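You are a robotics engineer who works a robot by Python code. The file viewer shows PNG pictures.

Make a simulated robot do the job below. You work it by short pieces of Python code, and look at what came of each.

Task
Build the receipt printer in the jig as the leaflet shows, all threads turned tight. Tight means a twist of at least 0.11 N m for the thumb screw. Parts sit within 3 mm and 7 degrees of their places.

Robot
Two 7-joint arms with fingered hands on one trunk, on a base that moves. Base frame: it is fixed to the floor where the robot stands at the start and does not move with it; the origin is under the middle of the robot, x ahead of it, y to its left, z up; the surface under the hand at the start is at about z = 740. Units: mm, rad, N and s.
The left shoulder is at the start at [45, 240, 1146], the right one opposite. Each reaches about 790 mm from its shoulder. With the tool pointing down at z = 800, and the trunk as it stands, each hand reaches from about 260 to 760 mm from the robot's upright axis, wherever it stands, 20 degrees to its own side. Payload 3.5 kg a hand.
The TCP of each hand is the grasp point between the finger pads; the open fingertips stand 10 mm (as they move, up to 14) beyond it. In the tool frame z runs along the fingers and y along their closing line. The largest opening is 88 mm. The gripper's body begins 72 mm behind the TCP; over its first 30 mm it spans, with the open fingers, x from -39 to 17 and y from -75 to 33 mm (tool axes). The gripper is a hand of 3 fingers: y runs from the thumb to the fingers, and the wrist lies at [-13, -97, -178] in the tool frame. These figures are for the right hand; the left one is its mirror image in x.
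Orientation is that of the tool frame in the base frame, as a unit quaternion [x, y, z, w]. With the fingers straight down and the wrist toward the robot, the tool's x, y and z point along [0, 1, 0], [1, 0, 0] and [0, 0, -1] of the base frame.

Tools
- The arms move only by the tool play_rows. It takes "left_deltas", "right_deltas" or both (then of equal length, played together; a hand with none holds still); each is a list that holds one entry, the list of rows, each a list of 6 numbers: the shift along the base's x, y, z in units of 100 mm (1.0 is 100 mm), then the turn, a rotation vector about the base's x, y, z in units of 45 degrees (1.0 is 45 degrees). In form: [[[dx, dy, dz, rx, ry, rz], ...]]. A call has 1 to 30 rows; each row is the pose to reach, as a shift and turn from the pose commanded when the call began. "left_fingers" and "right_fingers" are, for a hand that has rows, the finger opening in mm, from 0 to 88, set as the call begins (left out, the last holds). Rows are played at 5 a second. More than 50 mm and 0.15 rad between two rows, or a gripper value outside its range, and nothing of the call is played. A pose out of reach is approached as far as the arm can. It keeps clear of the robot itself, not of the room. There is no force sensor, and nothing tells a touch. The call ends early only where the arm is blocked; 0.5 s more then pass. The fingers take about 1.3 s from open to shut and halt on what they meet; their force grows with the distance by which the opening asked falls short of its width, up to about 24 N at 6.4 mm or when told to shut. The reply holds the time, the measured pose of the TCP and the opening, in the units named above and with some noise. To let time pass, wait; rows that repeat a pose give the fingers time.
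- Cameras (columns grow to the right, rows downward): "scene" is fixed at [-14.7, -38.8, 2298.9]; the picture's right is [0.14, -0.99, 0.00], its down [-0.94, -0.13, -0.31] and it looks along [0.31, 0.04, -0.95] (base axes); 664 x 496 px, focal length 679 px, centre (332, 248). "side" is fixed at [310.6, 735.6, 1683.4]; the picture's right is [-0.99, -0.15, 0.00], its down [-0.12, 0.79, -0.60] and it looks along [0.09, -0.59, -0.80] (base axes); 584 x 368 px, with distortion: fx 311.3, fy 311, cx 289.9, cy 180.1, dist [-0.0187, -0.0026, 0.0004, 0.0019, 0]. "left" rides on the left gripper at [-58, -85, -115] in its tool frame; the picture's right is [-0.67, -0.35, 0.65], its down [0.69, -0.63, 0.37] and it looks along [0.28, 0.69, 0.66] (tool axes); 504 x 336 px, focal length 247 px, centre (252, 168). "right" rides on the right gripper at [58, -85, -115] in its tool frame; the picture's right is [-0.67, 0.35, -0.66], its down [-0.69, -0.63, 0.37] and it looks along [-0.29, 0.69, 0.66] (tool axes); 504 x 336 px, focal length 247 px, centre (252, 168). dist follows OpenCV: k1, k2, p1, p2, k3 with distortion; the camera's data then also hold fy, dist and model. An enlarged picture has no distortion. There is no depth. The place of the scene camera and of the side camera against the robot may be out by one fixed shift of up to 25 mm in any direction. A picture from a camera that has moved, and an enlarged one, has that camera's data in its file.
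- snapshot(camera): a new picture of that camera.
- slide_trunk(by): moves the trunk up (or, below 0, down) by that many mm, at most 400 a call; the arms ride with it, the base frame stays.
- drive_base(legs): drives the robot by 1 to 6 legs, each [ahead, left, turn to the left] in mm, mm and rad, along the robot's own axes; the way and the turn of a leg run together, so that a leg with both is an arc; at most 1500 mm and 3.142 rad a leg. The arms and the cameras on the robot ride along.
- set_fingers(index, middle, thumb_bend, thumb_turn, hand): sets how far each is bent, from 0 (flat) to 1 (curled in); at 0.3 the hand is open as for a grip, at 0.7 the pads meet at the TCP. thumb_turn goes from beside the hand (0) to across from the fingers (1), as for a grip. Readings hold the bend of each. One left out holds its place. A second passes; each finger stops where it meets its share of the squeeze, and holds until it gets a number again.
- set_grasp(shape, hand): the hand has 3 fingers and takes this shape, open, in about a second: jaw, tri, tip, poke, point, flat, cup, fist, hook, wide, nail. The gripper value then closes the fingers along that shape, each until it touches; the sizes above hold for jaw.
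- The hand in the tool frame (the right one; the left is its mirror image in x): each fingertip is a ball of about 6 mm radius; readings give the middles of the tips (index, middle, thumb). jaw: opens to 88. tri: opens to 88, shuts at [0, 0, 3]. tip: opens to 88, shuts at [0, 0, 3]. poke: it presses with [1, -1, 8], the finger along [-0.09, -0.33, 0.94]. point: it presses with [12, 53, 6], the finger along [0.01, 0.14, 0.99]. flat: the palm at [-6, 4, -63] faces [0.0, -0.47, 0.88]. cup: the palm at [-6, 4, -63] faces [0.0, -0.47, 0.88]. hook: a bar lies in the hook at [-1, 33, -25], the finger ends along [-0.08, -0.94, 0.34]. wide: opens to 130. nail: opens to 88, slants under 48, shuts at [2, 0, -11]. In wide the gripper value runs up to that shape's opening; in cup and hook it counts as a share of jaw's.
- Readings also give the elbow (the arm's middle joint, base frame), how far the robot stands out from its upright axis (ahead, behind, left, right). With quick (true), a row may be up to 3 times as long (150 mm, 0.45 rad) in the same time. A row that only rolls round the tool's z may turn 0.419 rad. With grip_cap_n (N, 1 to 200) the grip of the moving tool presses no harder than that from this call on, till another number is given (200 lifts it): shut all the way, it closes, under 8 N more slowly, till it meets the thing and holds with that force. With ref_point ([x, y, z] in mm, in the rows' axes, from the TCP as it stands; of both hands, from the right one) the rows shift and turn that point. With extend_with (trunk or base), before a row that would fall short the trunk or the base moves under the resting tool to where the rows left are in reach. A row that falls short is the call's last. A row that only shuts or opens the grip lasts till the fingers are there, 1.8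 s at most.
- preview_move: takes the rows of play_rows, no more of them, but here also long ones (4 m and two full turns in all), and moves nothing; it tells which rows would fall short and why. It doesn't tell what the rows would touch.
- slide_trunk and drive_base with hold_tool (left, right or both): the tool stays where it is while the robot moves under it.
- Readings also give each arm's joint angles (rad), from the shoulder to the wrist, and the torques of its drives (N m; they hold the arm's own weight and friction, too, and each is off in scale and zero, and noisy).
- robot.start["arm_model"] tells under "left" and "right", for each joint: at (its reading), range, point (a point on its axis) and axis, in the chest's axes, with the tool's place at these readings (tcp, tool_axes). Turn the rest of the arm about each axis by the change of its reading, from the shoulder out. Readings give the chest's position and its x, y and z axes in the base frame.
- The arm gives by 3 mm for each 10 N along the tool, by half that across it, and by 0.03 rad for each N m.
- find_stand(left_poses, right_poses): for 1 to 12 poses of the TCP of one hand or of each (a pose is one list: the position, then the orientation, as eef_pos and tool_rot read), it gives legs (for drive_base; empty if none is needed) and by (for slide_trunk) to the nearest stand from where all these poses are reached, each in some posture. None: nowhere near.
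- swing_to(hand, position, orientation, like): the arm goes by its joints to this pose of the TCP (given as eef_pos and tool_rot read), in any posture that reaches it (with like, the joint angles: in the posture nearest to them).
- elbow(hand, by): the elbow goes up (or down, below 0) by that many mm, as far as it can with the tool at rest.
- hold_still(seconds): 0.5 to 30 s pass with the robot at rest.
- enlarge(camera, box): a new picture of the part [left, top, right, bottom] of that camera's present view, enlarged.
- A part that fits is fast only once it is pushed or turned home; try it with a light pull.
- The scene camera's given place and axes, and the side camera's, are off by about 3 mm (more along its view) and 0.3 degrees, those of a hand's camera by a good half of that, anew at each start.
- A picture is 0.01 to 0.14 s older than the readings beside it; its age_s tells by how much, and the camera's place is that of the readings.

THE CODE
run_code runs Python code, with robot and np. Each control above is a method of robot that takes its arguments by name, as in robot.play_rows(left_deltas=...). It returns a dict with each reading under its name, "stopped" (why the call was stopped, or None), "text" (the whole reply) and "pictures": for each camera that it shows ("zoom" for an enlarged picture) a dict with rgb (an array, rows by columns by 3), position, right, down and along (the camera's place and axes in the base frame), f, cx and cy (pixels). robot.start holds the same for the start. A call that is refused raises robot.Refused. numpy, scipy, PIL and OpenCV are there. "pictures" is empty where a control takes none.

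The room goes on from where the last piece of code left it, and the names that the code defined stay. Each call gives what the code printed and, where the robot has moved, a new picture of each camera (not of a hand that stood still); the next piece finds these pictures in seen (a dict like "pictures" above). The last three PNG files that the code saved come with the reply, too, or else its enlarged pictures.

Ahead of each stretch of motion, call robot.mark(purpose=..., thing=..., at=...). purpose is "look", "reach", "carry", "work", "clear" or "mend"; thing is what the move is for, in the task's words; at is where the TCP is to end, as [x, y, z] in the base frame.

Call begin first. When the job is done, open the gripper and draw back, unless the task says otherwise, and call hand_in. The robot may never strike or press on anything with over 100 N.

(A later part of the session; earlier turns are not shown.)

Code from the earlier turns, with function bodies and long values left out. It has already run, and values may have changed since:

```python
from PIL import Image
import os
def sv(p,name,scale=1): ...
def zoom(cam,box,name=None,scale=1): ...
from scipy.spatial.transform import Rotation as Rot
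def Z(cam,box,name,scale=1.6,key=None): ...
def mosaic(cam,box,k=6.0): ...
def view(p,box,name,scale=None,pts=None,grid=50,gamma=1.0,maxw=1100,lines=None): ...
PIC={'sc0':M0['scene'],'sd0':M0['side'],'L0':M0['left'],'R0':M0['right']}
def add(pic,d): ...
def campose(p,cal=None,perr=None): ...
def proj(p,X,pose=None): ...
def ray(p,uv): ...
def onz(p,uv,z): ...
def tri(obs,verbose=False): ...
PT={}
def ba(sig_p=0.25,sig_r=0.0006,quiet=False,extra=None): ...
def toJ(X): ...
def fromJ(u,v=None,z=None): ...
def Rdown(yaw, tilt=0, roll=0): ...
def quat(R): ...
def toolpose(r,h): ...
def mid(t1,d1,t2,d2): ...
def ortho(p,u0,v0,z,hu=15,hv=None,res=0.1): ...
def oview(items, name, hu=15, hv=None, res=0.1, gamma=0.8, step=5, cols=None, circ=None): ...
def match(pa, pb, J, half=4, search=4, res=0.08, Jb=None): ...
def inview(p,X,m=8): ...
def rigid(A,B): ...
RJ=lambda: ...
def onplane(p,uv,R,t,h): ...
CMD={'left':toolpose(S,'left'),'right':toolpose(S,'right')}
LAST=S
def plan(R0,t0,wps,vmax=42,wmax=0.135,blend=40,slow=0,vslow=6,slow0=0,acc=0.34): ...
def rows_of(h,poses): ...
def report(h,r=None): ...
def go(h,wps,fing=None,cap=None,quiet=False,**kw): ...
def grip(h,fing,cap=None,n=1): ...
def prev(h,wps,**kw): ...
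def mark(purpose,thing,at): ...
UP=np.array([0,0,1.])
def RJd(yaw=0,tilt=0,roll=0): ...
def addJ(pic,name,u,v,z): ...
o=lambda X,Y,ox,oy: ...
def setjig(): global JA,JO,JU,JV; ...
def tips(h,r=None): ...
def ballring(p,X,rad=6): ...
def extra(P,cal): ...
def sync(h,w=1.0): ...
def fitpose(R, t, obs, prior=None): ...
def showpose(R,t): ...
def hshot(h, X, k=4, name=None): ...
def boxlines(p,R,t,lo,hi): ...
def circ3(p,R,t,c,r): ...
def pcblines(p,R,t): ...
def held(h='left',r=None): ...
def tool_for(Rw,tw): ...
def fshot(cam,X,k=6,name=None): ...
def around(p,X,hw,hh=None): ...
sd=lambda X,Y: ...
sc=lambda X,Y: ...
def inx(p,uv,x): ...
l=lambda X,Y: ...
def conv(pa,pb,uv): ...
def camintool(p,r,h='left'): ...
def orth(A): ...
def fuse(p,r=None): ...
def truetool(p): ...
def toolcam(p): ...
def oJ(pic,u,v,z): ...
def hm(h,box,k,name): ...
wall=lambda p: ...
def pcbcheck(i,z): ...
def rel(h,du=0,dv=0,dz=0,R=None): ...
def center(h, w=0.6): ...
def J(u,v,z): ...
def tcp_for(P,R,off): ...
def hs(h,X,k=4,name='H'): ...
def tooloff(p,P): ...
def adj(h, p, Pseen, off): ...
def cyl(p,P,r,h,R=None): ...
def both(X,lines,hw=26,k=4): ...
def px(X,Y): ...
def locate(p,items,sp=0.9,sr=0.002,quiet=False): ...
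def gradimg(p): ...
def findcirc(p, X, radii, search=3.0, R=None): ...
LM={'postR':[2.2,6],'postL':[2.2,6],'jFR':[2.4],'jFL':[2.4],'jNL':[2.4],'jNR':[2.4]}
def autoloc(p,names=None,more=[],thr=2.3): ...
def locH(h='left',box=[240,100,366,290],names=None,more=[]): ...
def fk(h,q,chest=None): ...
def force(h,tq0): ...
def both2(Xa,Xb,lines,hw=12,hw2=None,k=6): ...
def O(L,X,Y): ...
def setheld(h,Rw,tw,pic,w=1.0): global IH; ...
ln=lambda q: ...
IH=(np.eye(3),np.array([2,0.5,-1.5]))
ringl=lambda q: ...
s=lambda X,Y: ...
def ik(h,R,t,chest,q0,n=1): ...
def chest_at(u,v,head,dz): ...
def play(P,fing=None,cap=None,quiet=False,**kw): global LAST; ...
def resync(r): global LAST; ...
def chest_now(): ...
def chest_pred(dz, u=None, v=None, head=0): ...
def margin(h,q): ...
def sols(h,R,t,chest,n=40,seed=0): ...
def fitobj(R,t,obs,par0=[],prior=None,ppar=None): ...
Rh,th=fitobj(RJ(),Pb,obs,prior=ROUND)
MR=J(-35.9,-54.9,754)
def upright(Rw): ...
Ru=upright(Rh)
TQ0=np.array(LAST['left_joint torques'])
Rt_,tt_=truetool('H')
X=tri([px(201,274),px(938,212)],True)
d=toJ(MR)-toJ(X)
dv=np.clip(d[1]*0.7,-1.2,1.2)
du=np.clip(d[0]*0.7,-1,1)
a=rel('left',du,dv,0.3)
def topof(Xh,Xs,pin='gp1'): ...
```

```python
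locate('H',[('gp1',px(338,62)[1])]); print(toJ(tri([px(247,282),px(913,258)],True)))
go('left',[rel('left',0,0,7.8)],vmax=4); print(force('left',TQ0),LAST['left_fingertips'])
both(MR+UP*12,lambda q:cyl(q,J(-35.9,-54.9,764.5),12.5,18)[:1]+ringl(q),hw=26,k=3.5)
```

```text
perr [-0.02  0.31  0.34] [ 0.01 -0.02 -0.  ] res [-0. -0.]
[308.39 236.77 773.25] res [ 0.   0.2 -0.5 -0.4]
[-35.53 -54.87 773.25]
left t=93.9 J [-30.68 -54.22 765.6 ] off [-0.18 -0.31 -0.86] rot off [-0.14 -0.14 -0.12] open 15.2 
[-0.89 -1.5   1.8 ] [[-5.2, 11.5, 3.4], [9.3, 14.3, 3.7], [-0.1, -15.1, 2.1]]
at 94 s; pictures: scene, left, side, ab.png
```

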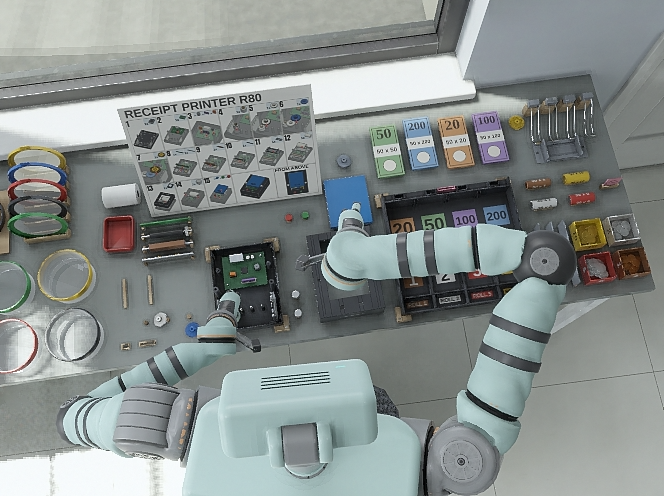

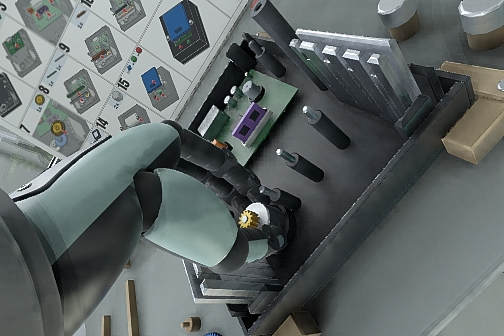

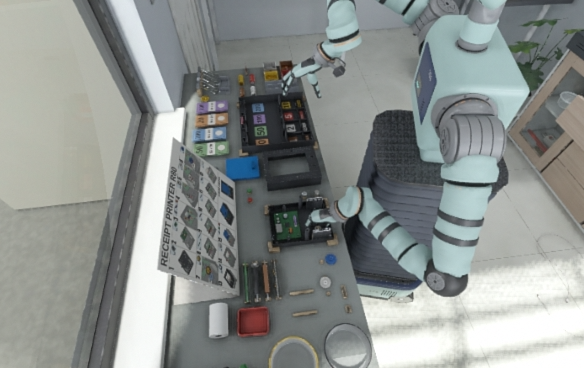

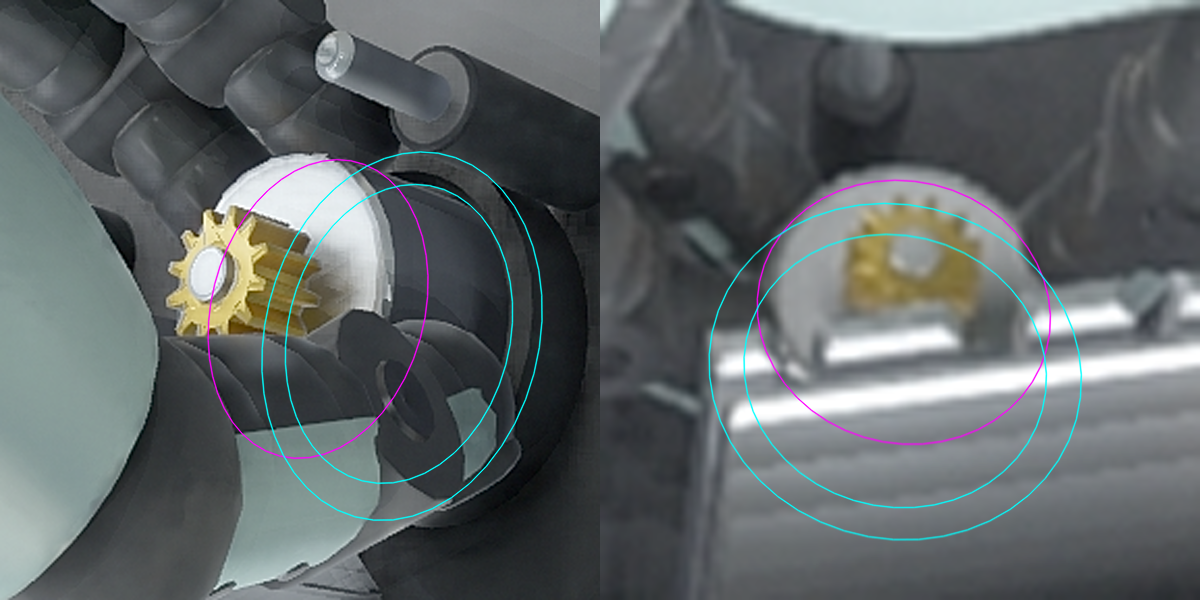

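```python
oview([('L10',8.06,-55.1,z,[4]) for z in (743,745,747)]+[('L10',-35.9,-54.9,z,[12.9]) for z in (743,745,747)],'a',hu=16,res=0.09,step=5,gamma=0.6,cols=3)
```

```text
at 94 s; pictures: a.png
```

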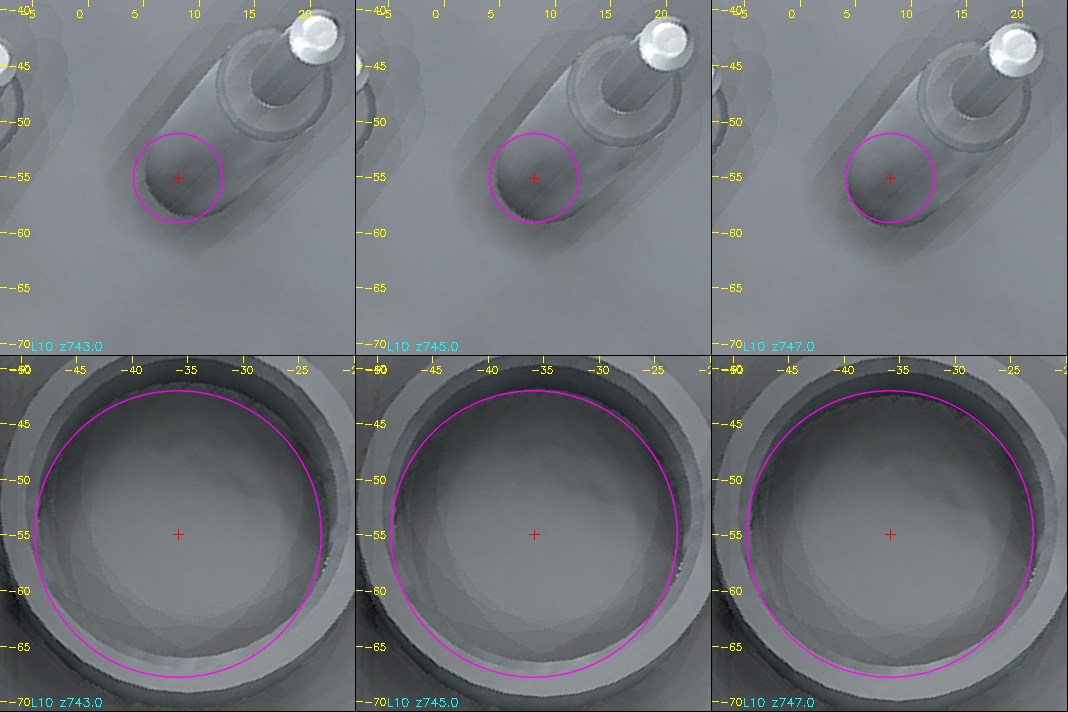

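```python
mark('work','motor',rel('left',0,0,-3)[0])
t,R=rel('left',0,0,-1.2)
play({'left':[(t,R),(t,R)]},{'left':29},quiet=True)
grip('left',0,cap=24); print(LAST['left_fingertips'])
go('left',[rel('left',0,0,-9)],vmax=3); print(force('left',TQ0),LAST['left_fingertips'])
both(MR+UP*12,lambda q:cyl(q,J(-35.9,-54.9,764.5),12.5,18)[:1]+ringl(q),hw=26,k=3.5); os.replace('ab.png','press.png')
go('left',[rel('left',0,0,10.5)],vmax=4); print(force('left',TQ0),LAST['left_fingertips'])
both(MR+UP*12,lambda q:cyl(q,J(-35.9,-54.9,764.5),12.5,18)[:1]+ringl(q),hw=26,k=3.5)
```

```text
left t=95.8 J [-28.87 -54.13 765.1 ] off [ 1.62 -0.22 -0.16] rot off [-0.14 -0.14 -0.12] open 18.9 
[[-5.4, 12.0, 2.5], [9.6, 17.8, 3.2], [0.3, -19.1, 2.5]]
left t=97.5 J [-24.15 -53.35 761.1 ] off [6.34 0.56 4.84] rot off [-0.12 -0.39 -0.21] open 14.5 
[ 9.82  0.02 12.51] [[-1.4, 4.8, -0.4], [8.9, 13.1, 2.1], [-5.3, -5.3, -1.8]]
left t=99.1 J [-25.72 -54.76 766.7 ] off [ 4.77 -0.85 -0.06] rot off [-0.28 -0.35 -0.2 ] open 8.1 
[12.06  2.9   0.6 ] [[-2.5, 3.9, 1.5], [9.9, 12.4, 3.0], [-4.8, -3.9, -0.2]]
at 99 s; pictures: scene, left, side, press.png, ab.png
```

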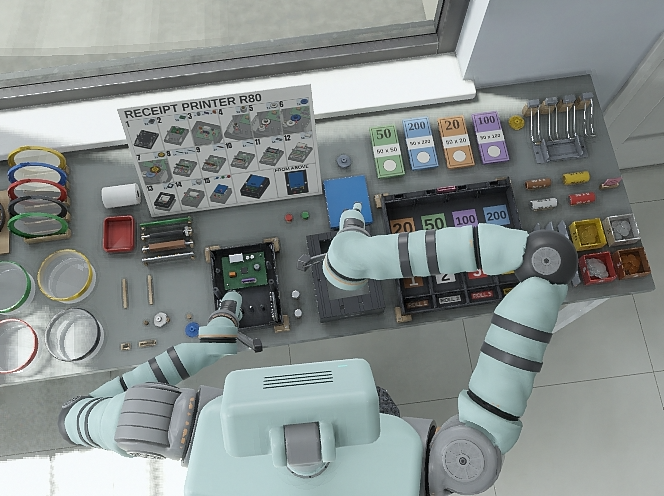

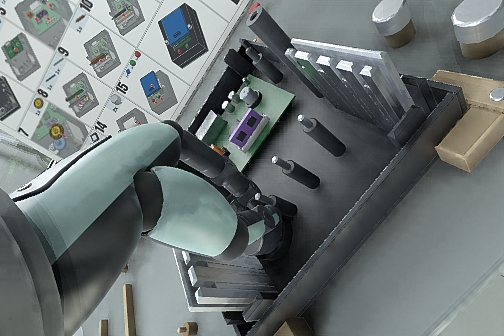

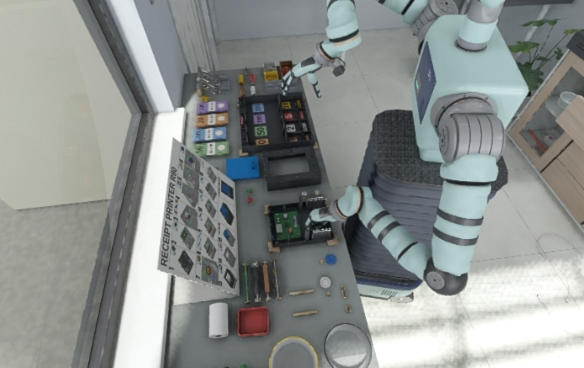

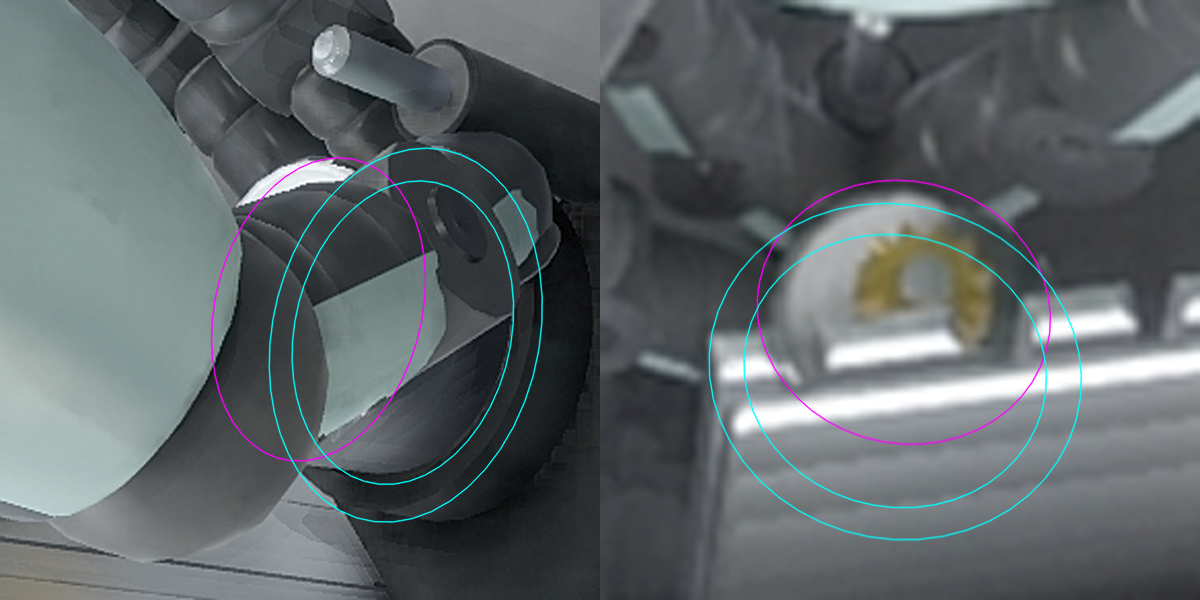

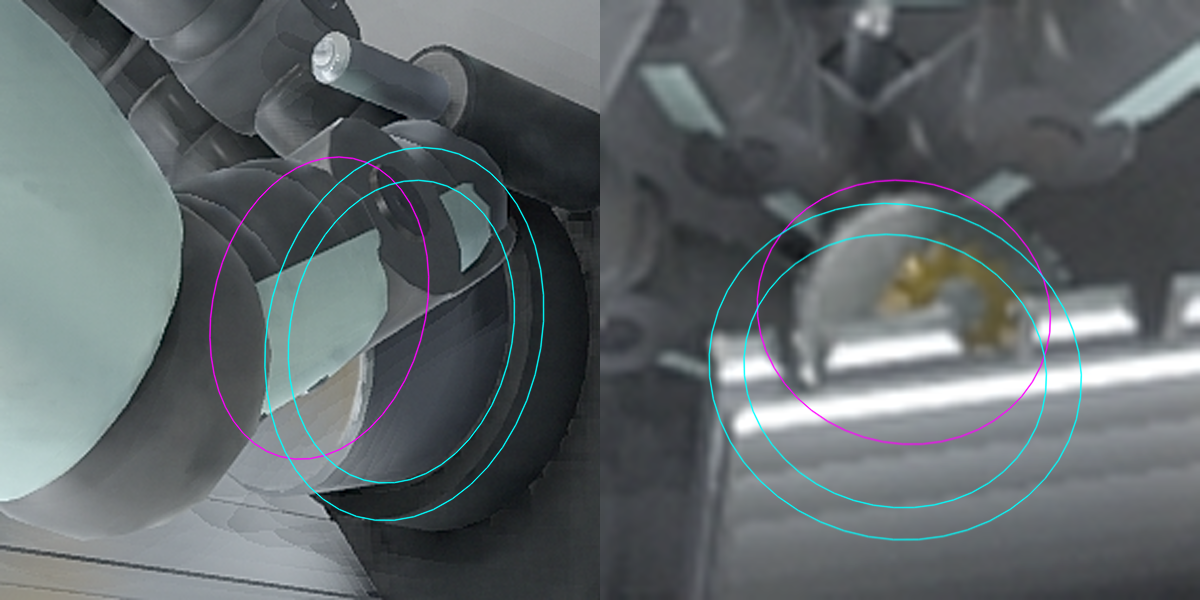

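```python
t,R=rel('left',-1,0,0)
mark('mend','motor',t+UP*20)
play({'left':[(t,R),(t,R),(t,R)]+plan(R,t,[(t+UP*20-JU*2,R)],vmax=10)},{'left':34},cap=12); print(force('left',TQ0))
both(MR+UP*12,lambda q:cyl(q,J(-35.9,-54.9,764.8),12.5,18)[:1]+ringl(q),hw=26,k=3.5)
p=PIC['SD']; print([(n,(toJ(onz(p,findcirc(p,PT[n],LM[n],2)[0],PT[n][2]))-toJ(PT[n]))[:2]) for n in('postL','jFL')])
```

```text
left t=101.0 J [-32.35 -54.24 786.6 ] off [ 1.14 -0.33 -0.16] rot off [-0.3  -0.1  -0.12] open 36.0 
[ 0.43  0.19 -0.13]
[('postL', array([-1.26,  0.12])), ('jFL', array([ 0.71, -0.05]))]
at 101 s; pictures: scene, left, side, ab.png
```

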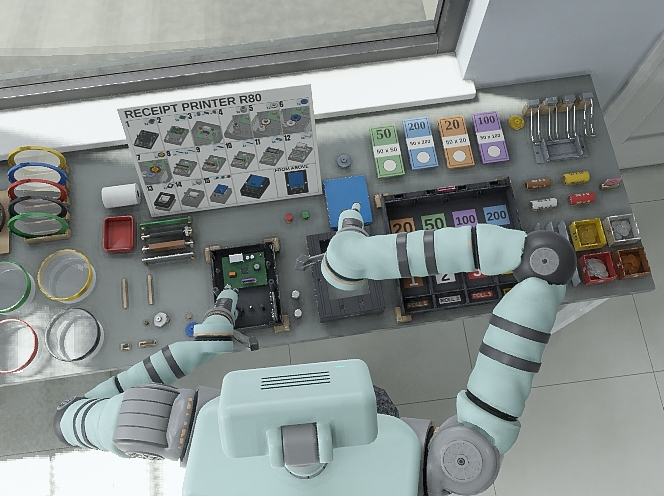

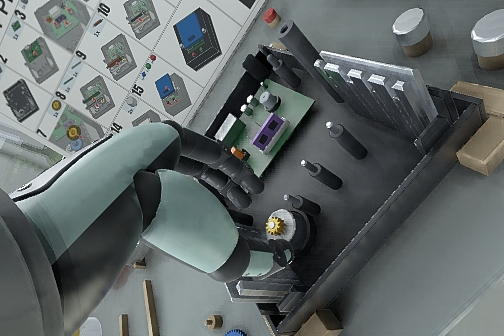

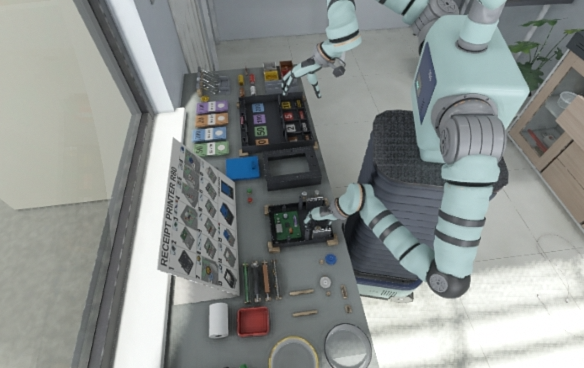

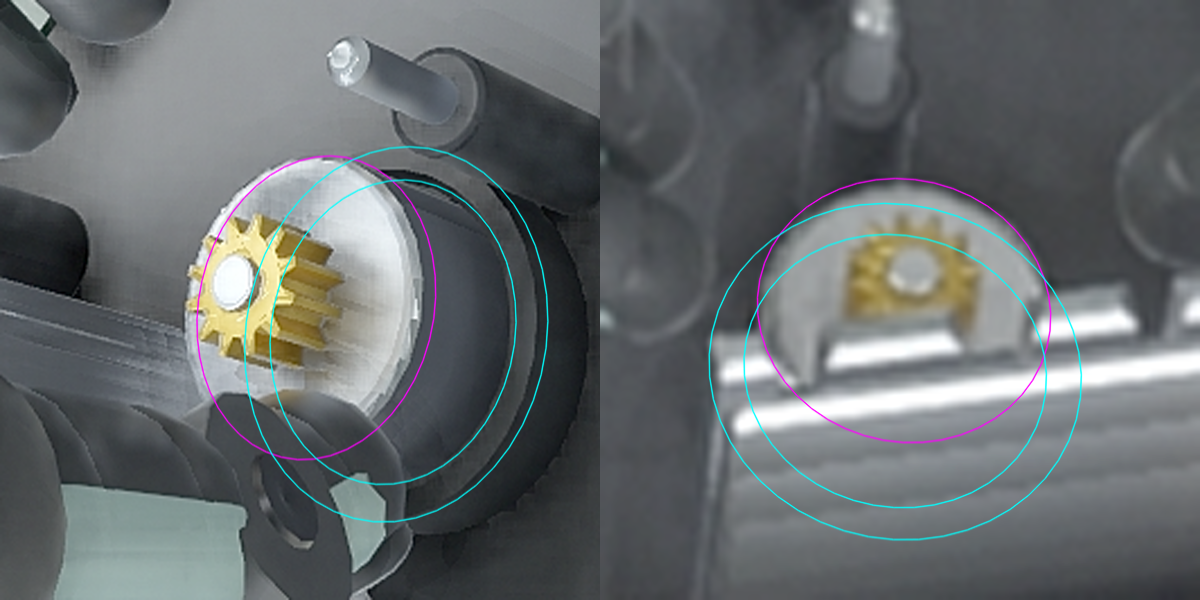

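```python
p=PIC['Lwg']; WG=PT['wg']
view(p,around(p,WG-UP*4,200),'a',scale=1.6,grid=20,gamma=1.0)
oview([('sc1',-134.75,-79,z,[18,6.3,2.2]) for z in (752.2,745)]+[('sd0',-134.75,-79,z,[18,6.3,2.2]) for z in (752.2,745)],'b',hu=21,res=0.14,step=5,gamma=0.8)
p=hs('left',J(-134.75,-79,746),5,'Lbg'); sv(p,'c.png',1.3)
```

```text
at 101 s; pictures: a.png, b.png, c.png
```

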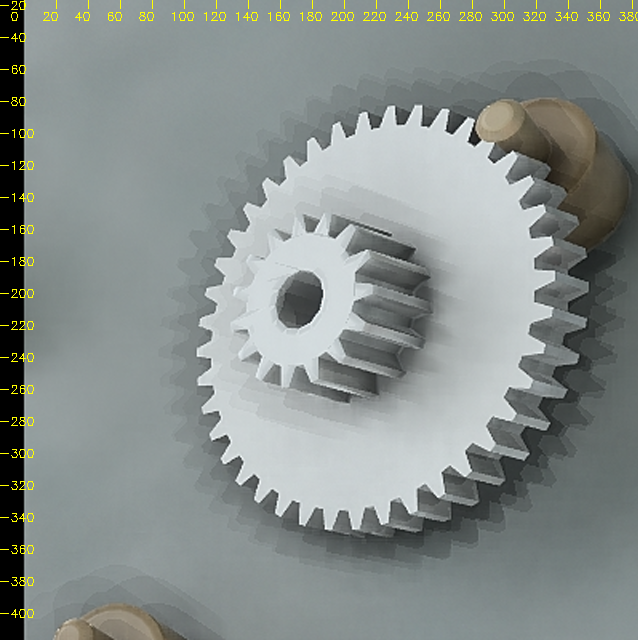

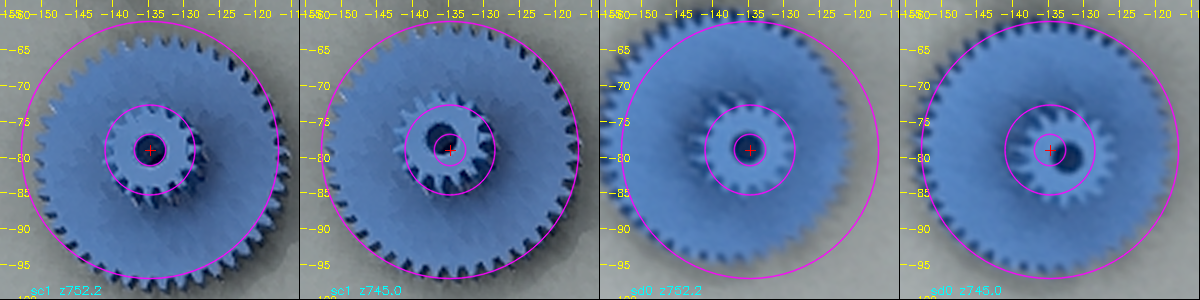

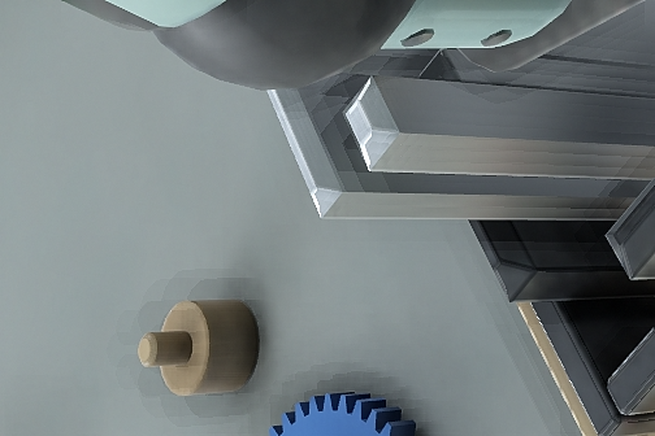

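```python
bx=around(PIC['Lwg'],WG-UP*4,200); w=lambda X,Y:np.array([bx[0]+X/1.6,bx[1]+Y/1.6]); s_=lambda X,Y:np.array([170+X/2,820+Y/2]); d_=lambda X,Y:np.array([490+X/2.3,660+Y/2.3])
C=lambda p:('c',p[0],-p[1])
obs=[('Lwg',(0,0,0),w(299,299)),('sc0',(0,0,0),s_(480,626)),('sd0',(0,0,0),d_(604,448))]
obs+=[('Lwg',C,w(*q)) for q in((418,104),(198,350),(326,530),(560,290),(229,232),(540,434),(470,119))]+[('sc0',C,s_(*q)) for q in((423,650),(512,549),(499,722))]+[('sd0',C,d_(*q)) for q in((524,450),(680,450),(606,531),(602,368))]
Rw,tw=fitobj(RJ(),WG,obs,[16.7,8],prior=[3,3,3,.5,.5,1e-3])
n=Rw[:,2]; print(RJ().T@n)
a=np.cross(UP,n); Q=Rot.from_rotvec(a/np.linalg.norm(a)*np.arccos(n[2])).as_matrix()
Rg=Q@RJd(yaw=0,tilt=-3); G=tcp_for(tw,Rg,(2,0,-0.8))
e,q=ik('left',Rg,G,chest_now(),LAST['left_joint angles']); print(e,q)
wps=[(J(-33,-50,832),RJd(yaw=-8)),(J(-150,-35,832),RJd()),(G+n*50,Rg),(G+n*10,Rg)]
r=prev('left',wps+[(G,Rg)],blend=22)
```

```text
res/sigma [-0.2  2.7 -1.   1.8  2.3  1.3  1.   0.1 -1.3 -7.  -0.3  8.7 -1.5  2.6 -0.3 -0.4 -0.5  1.4 -1.   0.3] par [17.    8.49]
J [-209.5   -45.09  755.41] rot [ -0.6 -18.6   0. ]
[-0.32  0.01  0.95]
0.000950325559713012 [-0.48  1.09 -0.32  1.88  0.18 -0.34  1.47]
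10 rows: every row is in reach
left fingertips at the last pose, as now bent (base frame): [[292.0, 405.0, 753.0], [288.0, 417.0, 749.0], [245.0, 396.0, 751.0]]
at 101 s; pictures: scene, side
```

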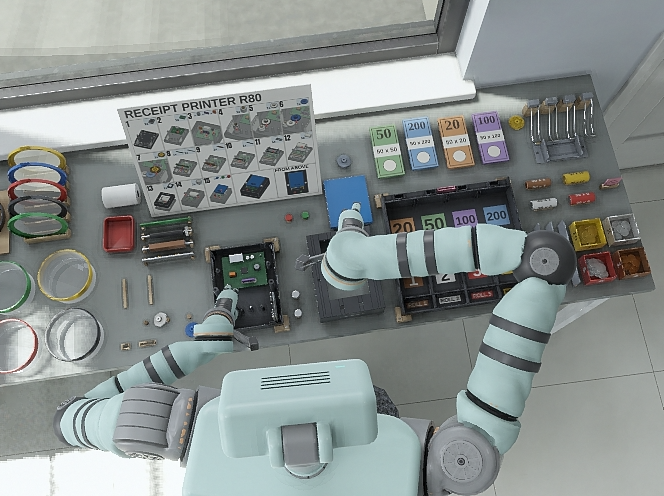

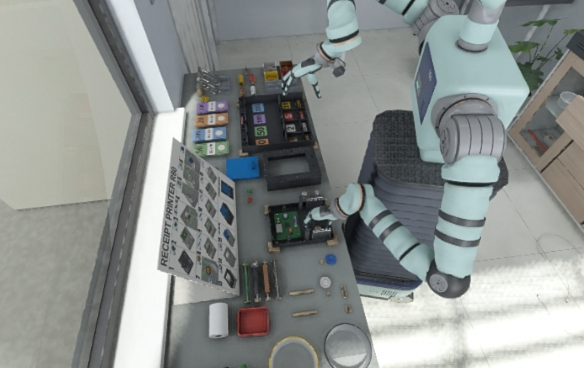

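```python
center('left',0.5)
mark('reach','white gear',G)
wps=[(J(-33,-54,836),RJd(yaw=-8)),(J(-150,-45,836),RJd()),(G+n*50,Rg),(G+n*10,Rg)]
go('left',wps,fing=23,blend=22,vmax=36); print(LAST['left_joint angles'],LAST['left_fingertips'])
gl=lambda q,R,t,r=17,d=8.3:[circ3(q,R,t,(0,0,0),6.3),circ3(q,R,t,(0,0,0),2.2),circ3(q,R,t,(0,0,-d),r)]
both(tw-n*4,lambda q:gl(q,Rw,tw),hw=24,k=4)
def basecheck(tag):
    global BASE
    fshot('scene',J(0,-20,790),name='sc'+tag); fshot('side',J(0,-10,790),name='sd'+tag)
    out={}
    for n_ in ('postL','postR','gp1','gp2','gp3'):
        for k in ('sc','sd'):
            ref='sc0' if k=='sc' else 'sd1'; Jn=toJ(PT0[n_]); Jm,s=match(ref,k+tag,Jn,half=4 if 'gp' in n_ else 7,search=2.5,res=0.05); out[n_,k]=((Jm-Jn)[:2].round(2).tolist(),round(s,2))
    print(out)
PT0={k:v.copy() for k,v in PT.items()}
basecheck('E')
```

```text
left t=103.6 J [-209.81  -46.4   764.6 ] off [ 0.72 -1.45 -0.17] rot off [-0.5   0.05  0.13] open 25.1 
[-0.518, 1.101, -0.278, 1.92, 0.262, -0.358, 1.401] [[-5.4, 17.7, 3.3], [9.3, 16.2, 2.5], [0.3, -18.6, 1.8]]
{('postL', 'sc'): ([-0.6, -0.15], 0.98), ('postL', 'sd'): ([-0.55, -0.05], 0.97), ('postR', 'sc'): ([-0.6, -0.15], 0.91), ('postR', 'sd'): ([-0.6, -0.05], 0.97), ('gp1', 'sc'): ([-0.6, -0.1], 0.96), ('gp1', 'sd'): ([-0.65, -0.1], 0.99), ('gp2', 'sc'): ([-0.4, -0.25], 0.94), ('gp2', 'sd'): ([-0.55, 0.0], 0.99), ('gp3', 'sc'): ([-0.6, -0.15], 0.96), ('gp3', 'sd'): ([-0.65, -0.15], 0.98)}
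at 104 s; pictures: scene, left, side, ab.png
```

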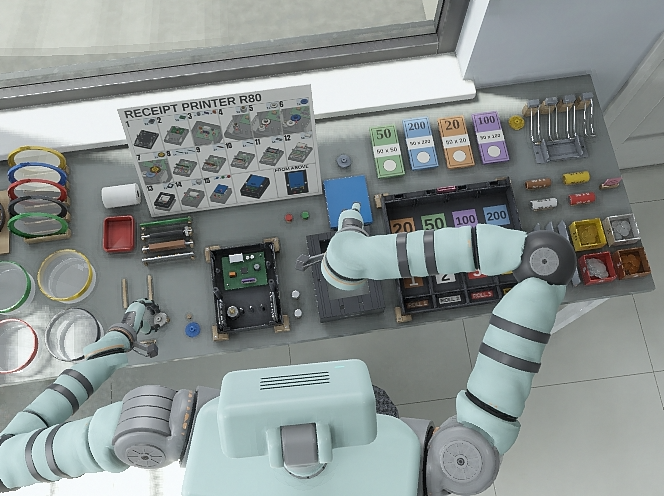

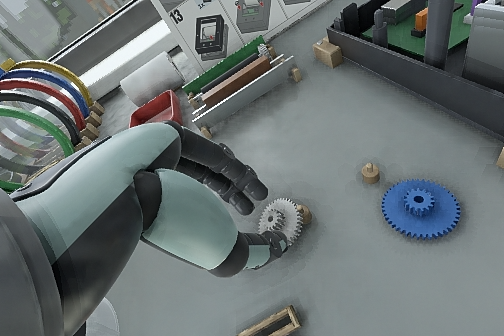

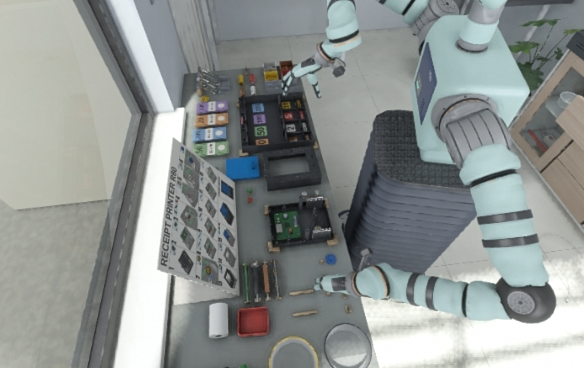

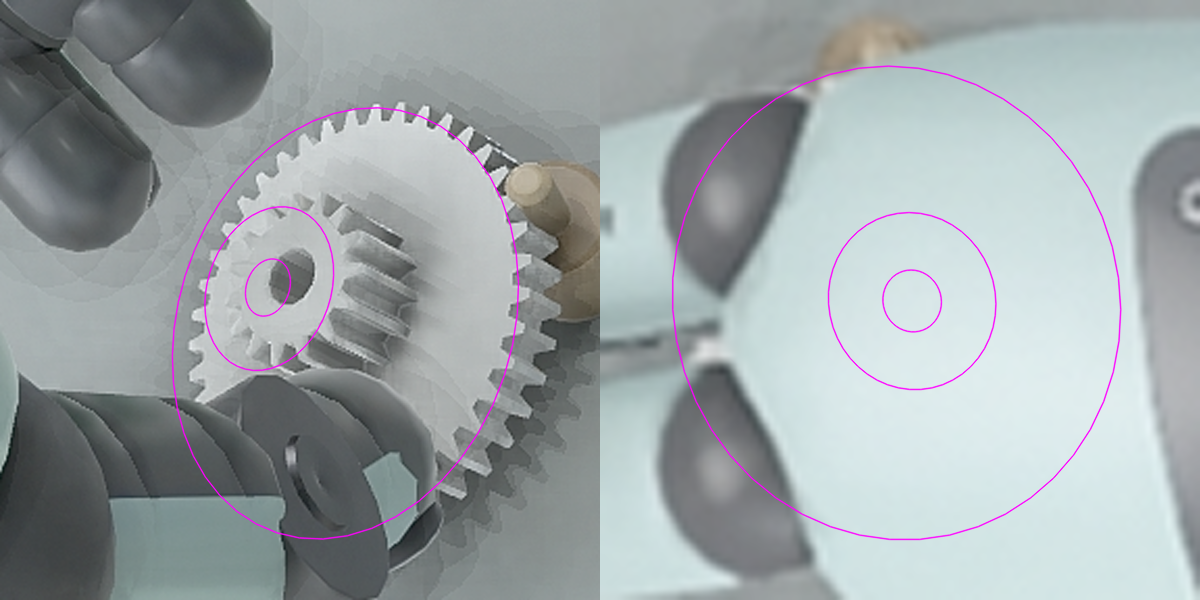

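```python
BASEPTS=('postL','postR','gp1','gp2','gp3','pinFR','pinNL','crpL','crpR')
def shiftbase(du,dv):
    global BO
    BO=JU*du+JV*dv
    for k in BASEPTS: PT[k]=PT0[k]+BO
shiftbase(-0.6,-0.1)
PT['peg2']=tri({'sc0':(460.5,1133.5),'sd0':(750,817.8)},True); print(toJ(PT['peg2']))
hm('left',[270,30,470,250],3,'HW'); LM['bg']=[2.2]
e=autoloc('HW',['jFL','bg'],[('peg2',conv(PIC['H'],PIC['HW'],px(528,185)[1]))]); PIC['H']['perr']=e
obs=[O((0,0,0),293,276),('sc0',(0,0,0),s_(480,626)),('sd0',(0,0,0),d_(604,448))]+[O(C,*q) for q in((401,103),(322,122),(190,345),(240,201),(525,256),(515,339),(462,448))]+[('sc0',C,s_(*q)) for q in((423,650),(512,549),(499,722))]+[('sd0',C,d_(*q)) for q in((524,450),(680,450),(606,531),(602,368))]
Rw,tw=fitobj(Rw,tw,obs,[16.8,8.2],prior=[3,3,3,.5,.5,1e-3]); n=Rw[:,2]
print('in tool',tooloff('H',tw),truetool('H')[0].T@n)
oview([('HW',-134.75,-79,z,[17.7,6.3,2.2]) for z in (752.2,744.3,740.3)],'b',hu=21,res=0.12,step=5,gamma=0.8)
```

```text
[271.34 387.14 754.32] res [ 0.  -0.1  0.1  0. ]
[-190.22  -47.4   754.32]
[('jFL', np.float64(1.8)), ('bg', np.float64(4.0))]
perr [-1.46  0.23  0.69] [ 0.09 -0.01 -0.04] res [-0.1 -0.1  0.   0.1]
res/sigma [-0.8  1.6 -0.  -0.2  0.1  0.5 -0.6  0.5 -0.1 -0.1 -0.8 -0.8  0.7 -0.  -0.2  2.9  0.3 -0.3  0.4 -0.9] par [16.93  6.58]
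J [-209.23  -44.64  755.38] rot [ -5.34 -18.78   0.77]
in tool [ 0.53  1.08 10.03] [ 0.01  0.12 -0.99]
at 104 s; pictures: b.png
```

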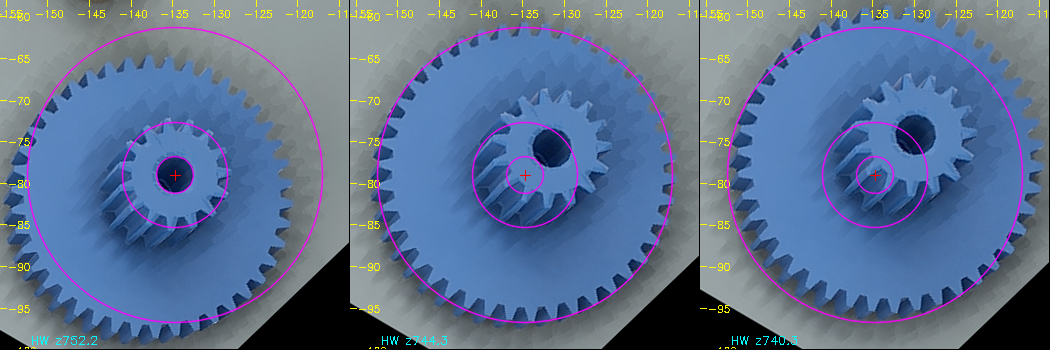

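```python
TQ0=np.array(LAST['left_joint torques'])
a=np.cross(UP,n); Q=Rot.from_rotvec(a/np.linalg.norm(a)*np.arccos(n[2])).as_matrix()
Rg=Q@RJd(yaw=0,tilt=-2.5); G=tcp_for(tw,Rg,(2,0,1.3))
R_,t_=truetool('H'); CMD['left']=(R_,CMD['left'][1]+(t_-CMD['left'][1])*0.7)
go('left',[(G+n*5,Rg),(G,Rg)],vmax=4); print(force('left',TQ0),LAST['left_fingertips'])
both(tw-n*4,lambda q:gl(q,Rw,tw,16.9,6.6),hw=24,k=4)
e=locate('H',[('peg2',findcirc('H',PT['peg2'],[1.4,2])[0])]); print('in tool',tooloff('H',tw))
```

```text
left t=105.0 J [-206.17  -43.63  757.3 ] off [1.59 0.92 0.04] rot off [-0.1   0.05  0.04] open 25.1 
[ 0.68  0.11 -1.57] [[-5.4, 17.7, 3.3], [9.3, 16.2, 2.5], [0.3, -18.6, 1.8]]
perr [-0.24 -0.74 -0.4 ] [-0.    0.04  0.01] res [0. 0.]
in tool [ 2.09 -0.12  0.16]
at 105 s; pictures: scene, left, side, ab.png
```

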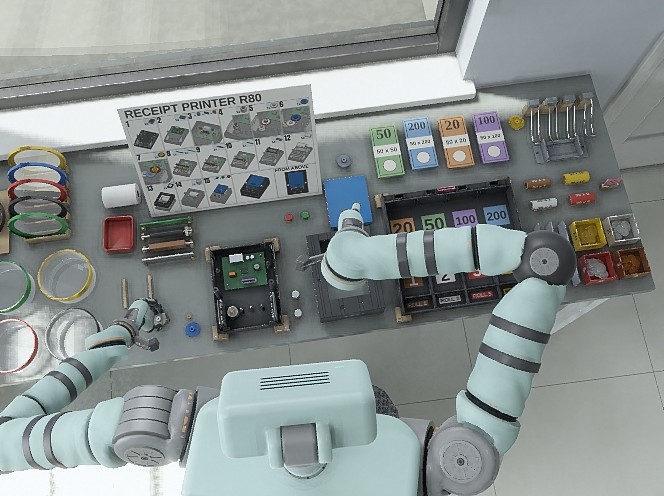

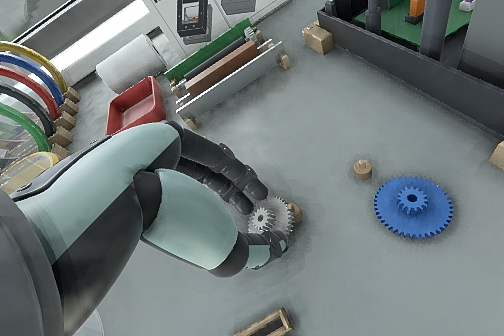

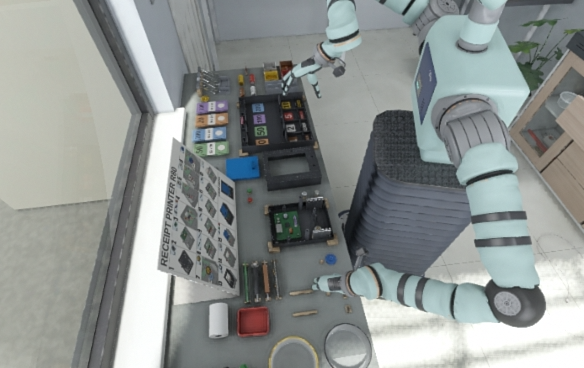

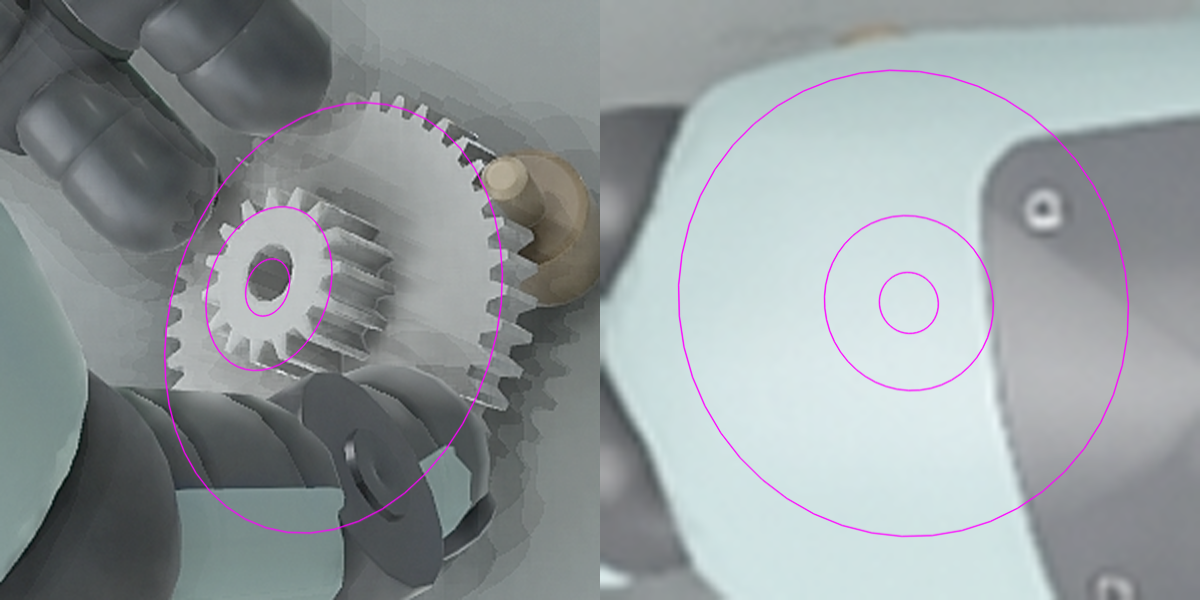

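```python
grip('left',0,cap=10); print(force('left',TQ0),LAST['left_fingertips'])
both(tw-n*4,lambda q:gl(q,Rw,tw,16.9,6.6),hw=24,k=4); Image.open('ab.png').crop((0,0,600,600)).save('a.png'); os.remove('ab.png')
```

```text
left t=105.7 J [-207.07  -44.19  757.9 ] off [0.69 0.36 0.64] rot off [-0.1   0.05  0.04] open 16.6 
[ 0.88  2.61 -2.32] [[-4.9, 13.0, 2.8], [8.8, 15.0, 3.2], [0.0, -13.3, 2.5]]
at 106 s; pictures: scene, left, side, a.png
```

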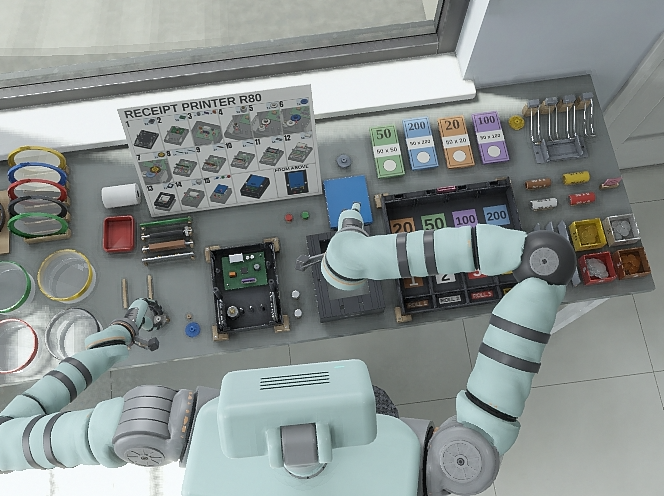

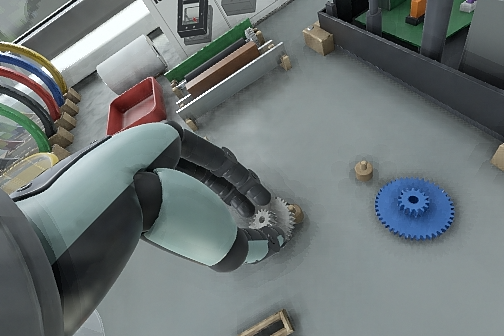

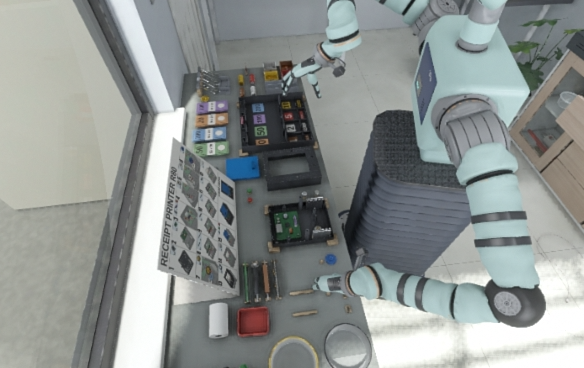

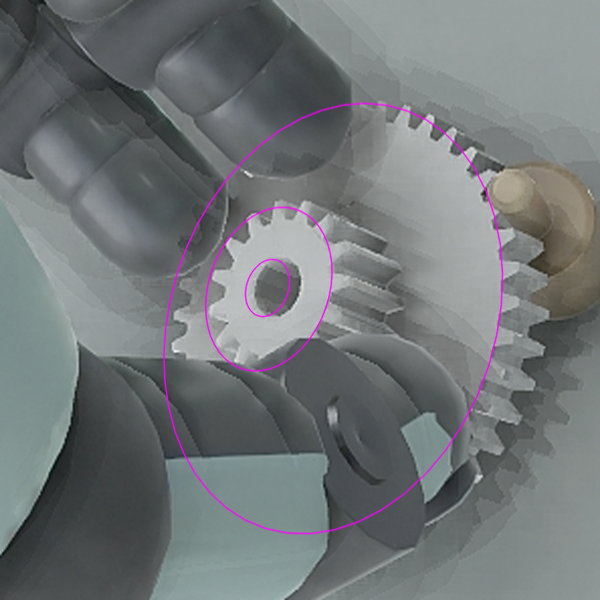

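```python
t,R=CMD['left']; R,t=CMD['left']
play({'left':[(t+n*0.3,R)]*3},{'left':0},cap=16); print(force('left',TQ0),LAST['left_fingertips'])
both(tw-n*4,lambda q:gl(q,Rw,tw,16.9,6.6),hw=24,k=4); Image.open('ab.png').crop((0,0,600,600)).save('a.png'); os.remove('ab.png')
```

```text
left t=106.5 J [-207.26  -45.18  756.5 ] off [ 0.6  -0.66 -1.04] rot off [-0.12  0.06  0.19] open 15.5 
[ 0.35 -0.15 -0.19] [[-4.9, 13.0, 2.8], [8.8, 15.0, 3.2], [0.6, -14.3, 2.0]]
at 107 s; pictures: scene, side, a.png
```

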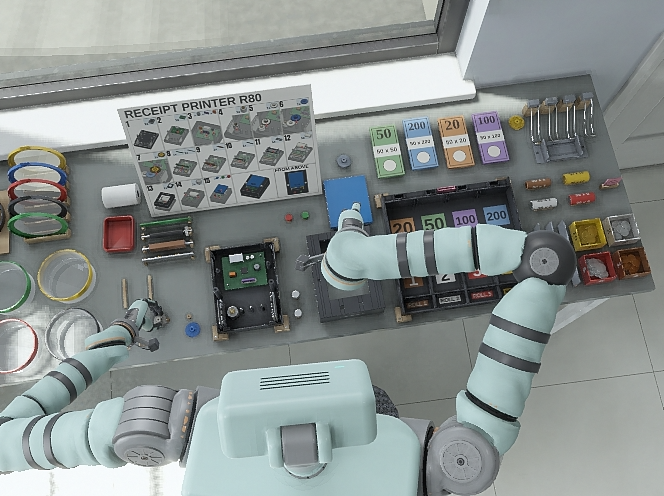

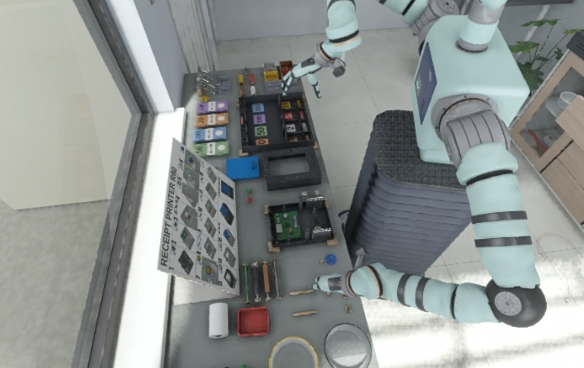

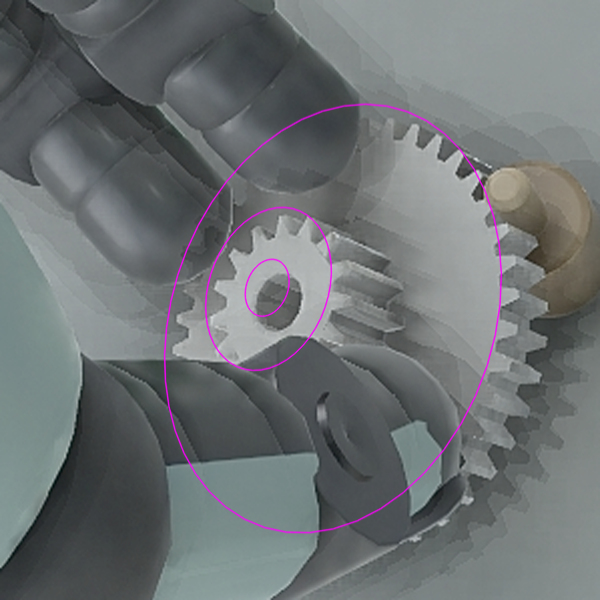

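```python
R,t=CMD['left']
play({'left':[(t+n*0.7,R),(t+n*1.3,R),(t+n*1.3,R)]},{'left':0},cap=14); print(force('left',TQ0),LAST['left_fingertips'])
both(tw-n*4,lambda q:gl(q,Rw,tw,16.9,6.6),hw=24,k=4); Image.open('ab.png').crop((0,0,600,600)).save('a.png'); os.remove('ab.png')
```

```text
left t=107.2 J [-207.84  -44.69  756.9 ] off [ 0.43 -0.29 -1.86] rot off [-0.1   0.05  0.04] open 14.8 
[ 0.73  0.25 -1.58] [[-5.5, 12.1, 2.3], [8.8, 15.0, 3.2], [0.6, -14.3, 2.0]]
at 107 s; pictures: scene, side, a.png
```

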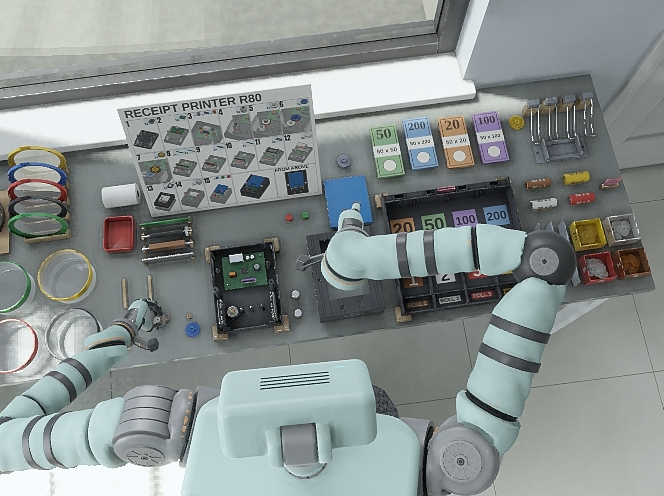

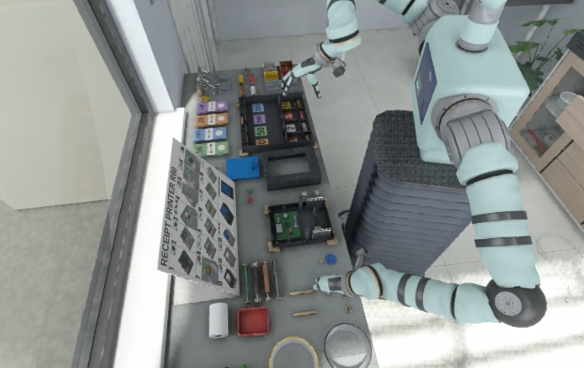

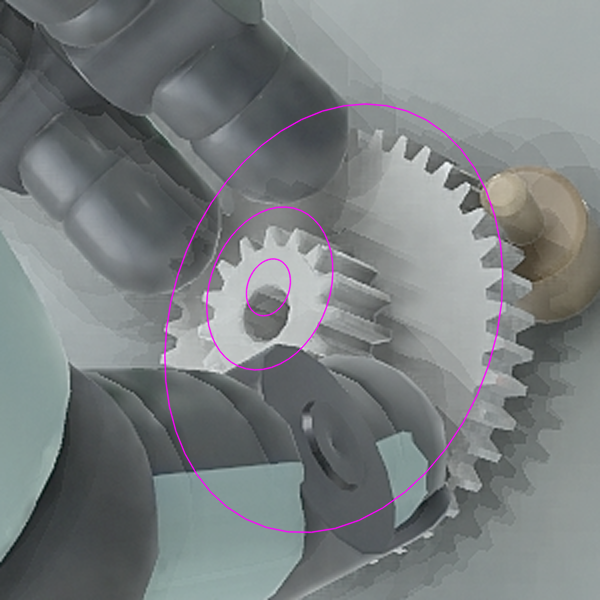

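```python
p=hs('left',tw,6); sv(p,'a.png',2)
p=fshot('scene',tw,name='SC'); view(p,around(p,tw,80),'b',scale=4,grid=0,gamma=0.8)
```

```text
at 107 s; pictures: a.png, b.png
```

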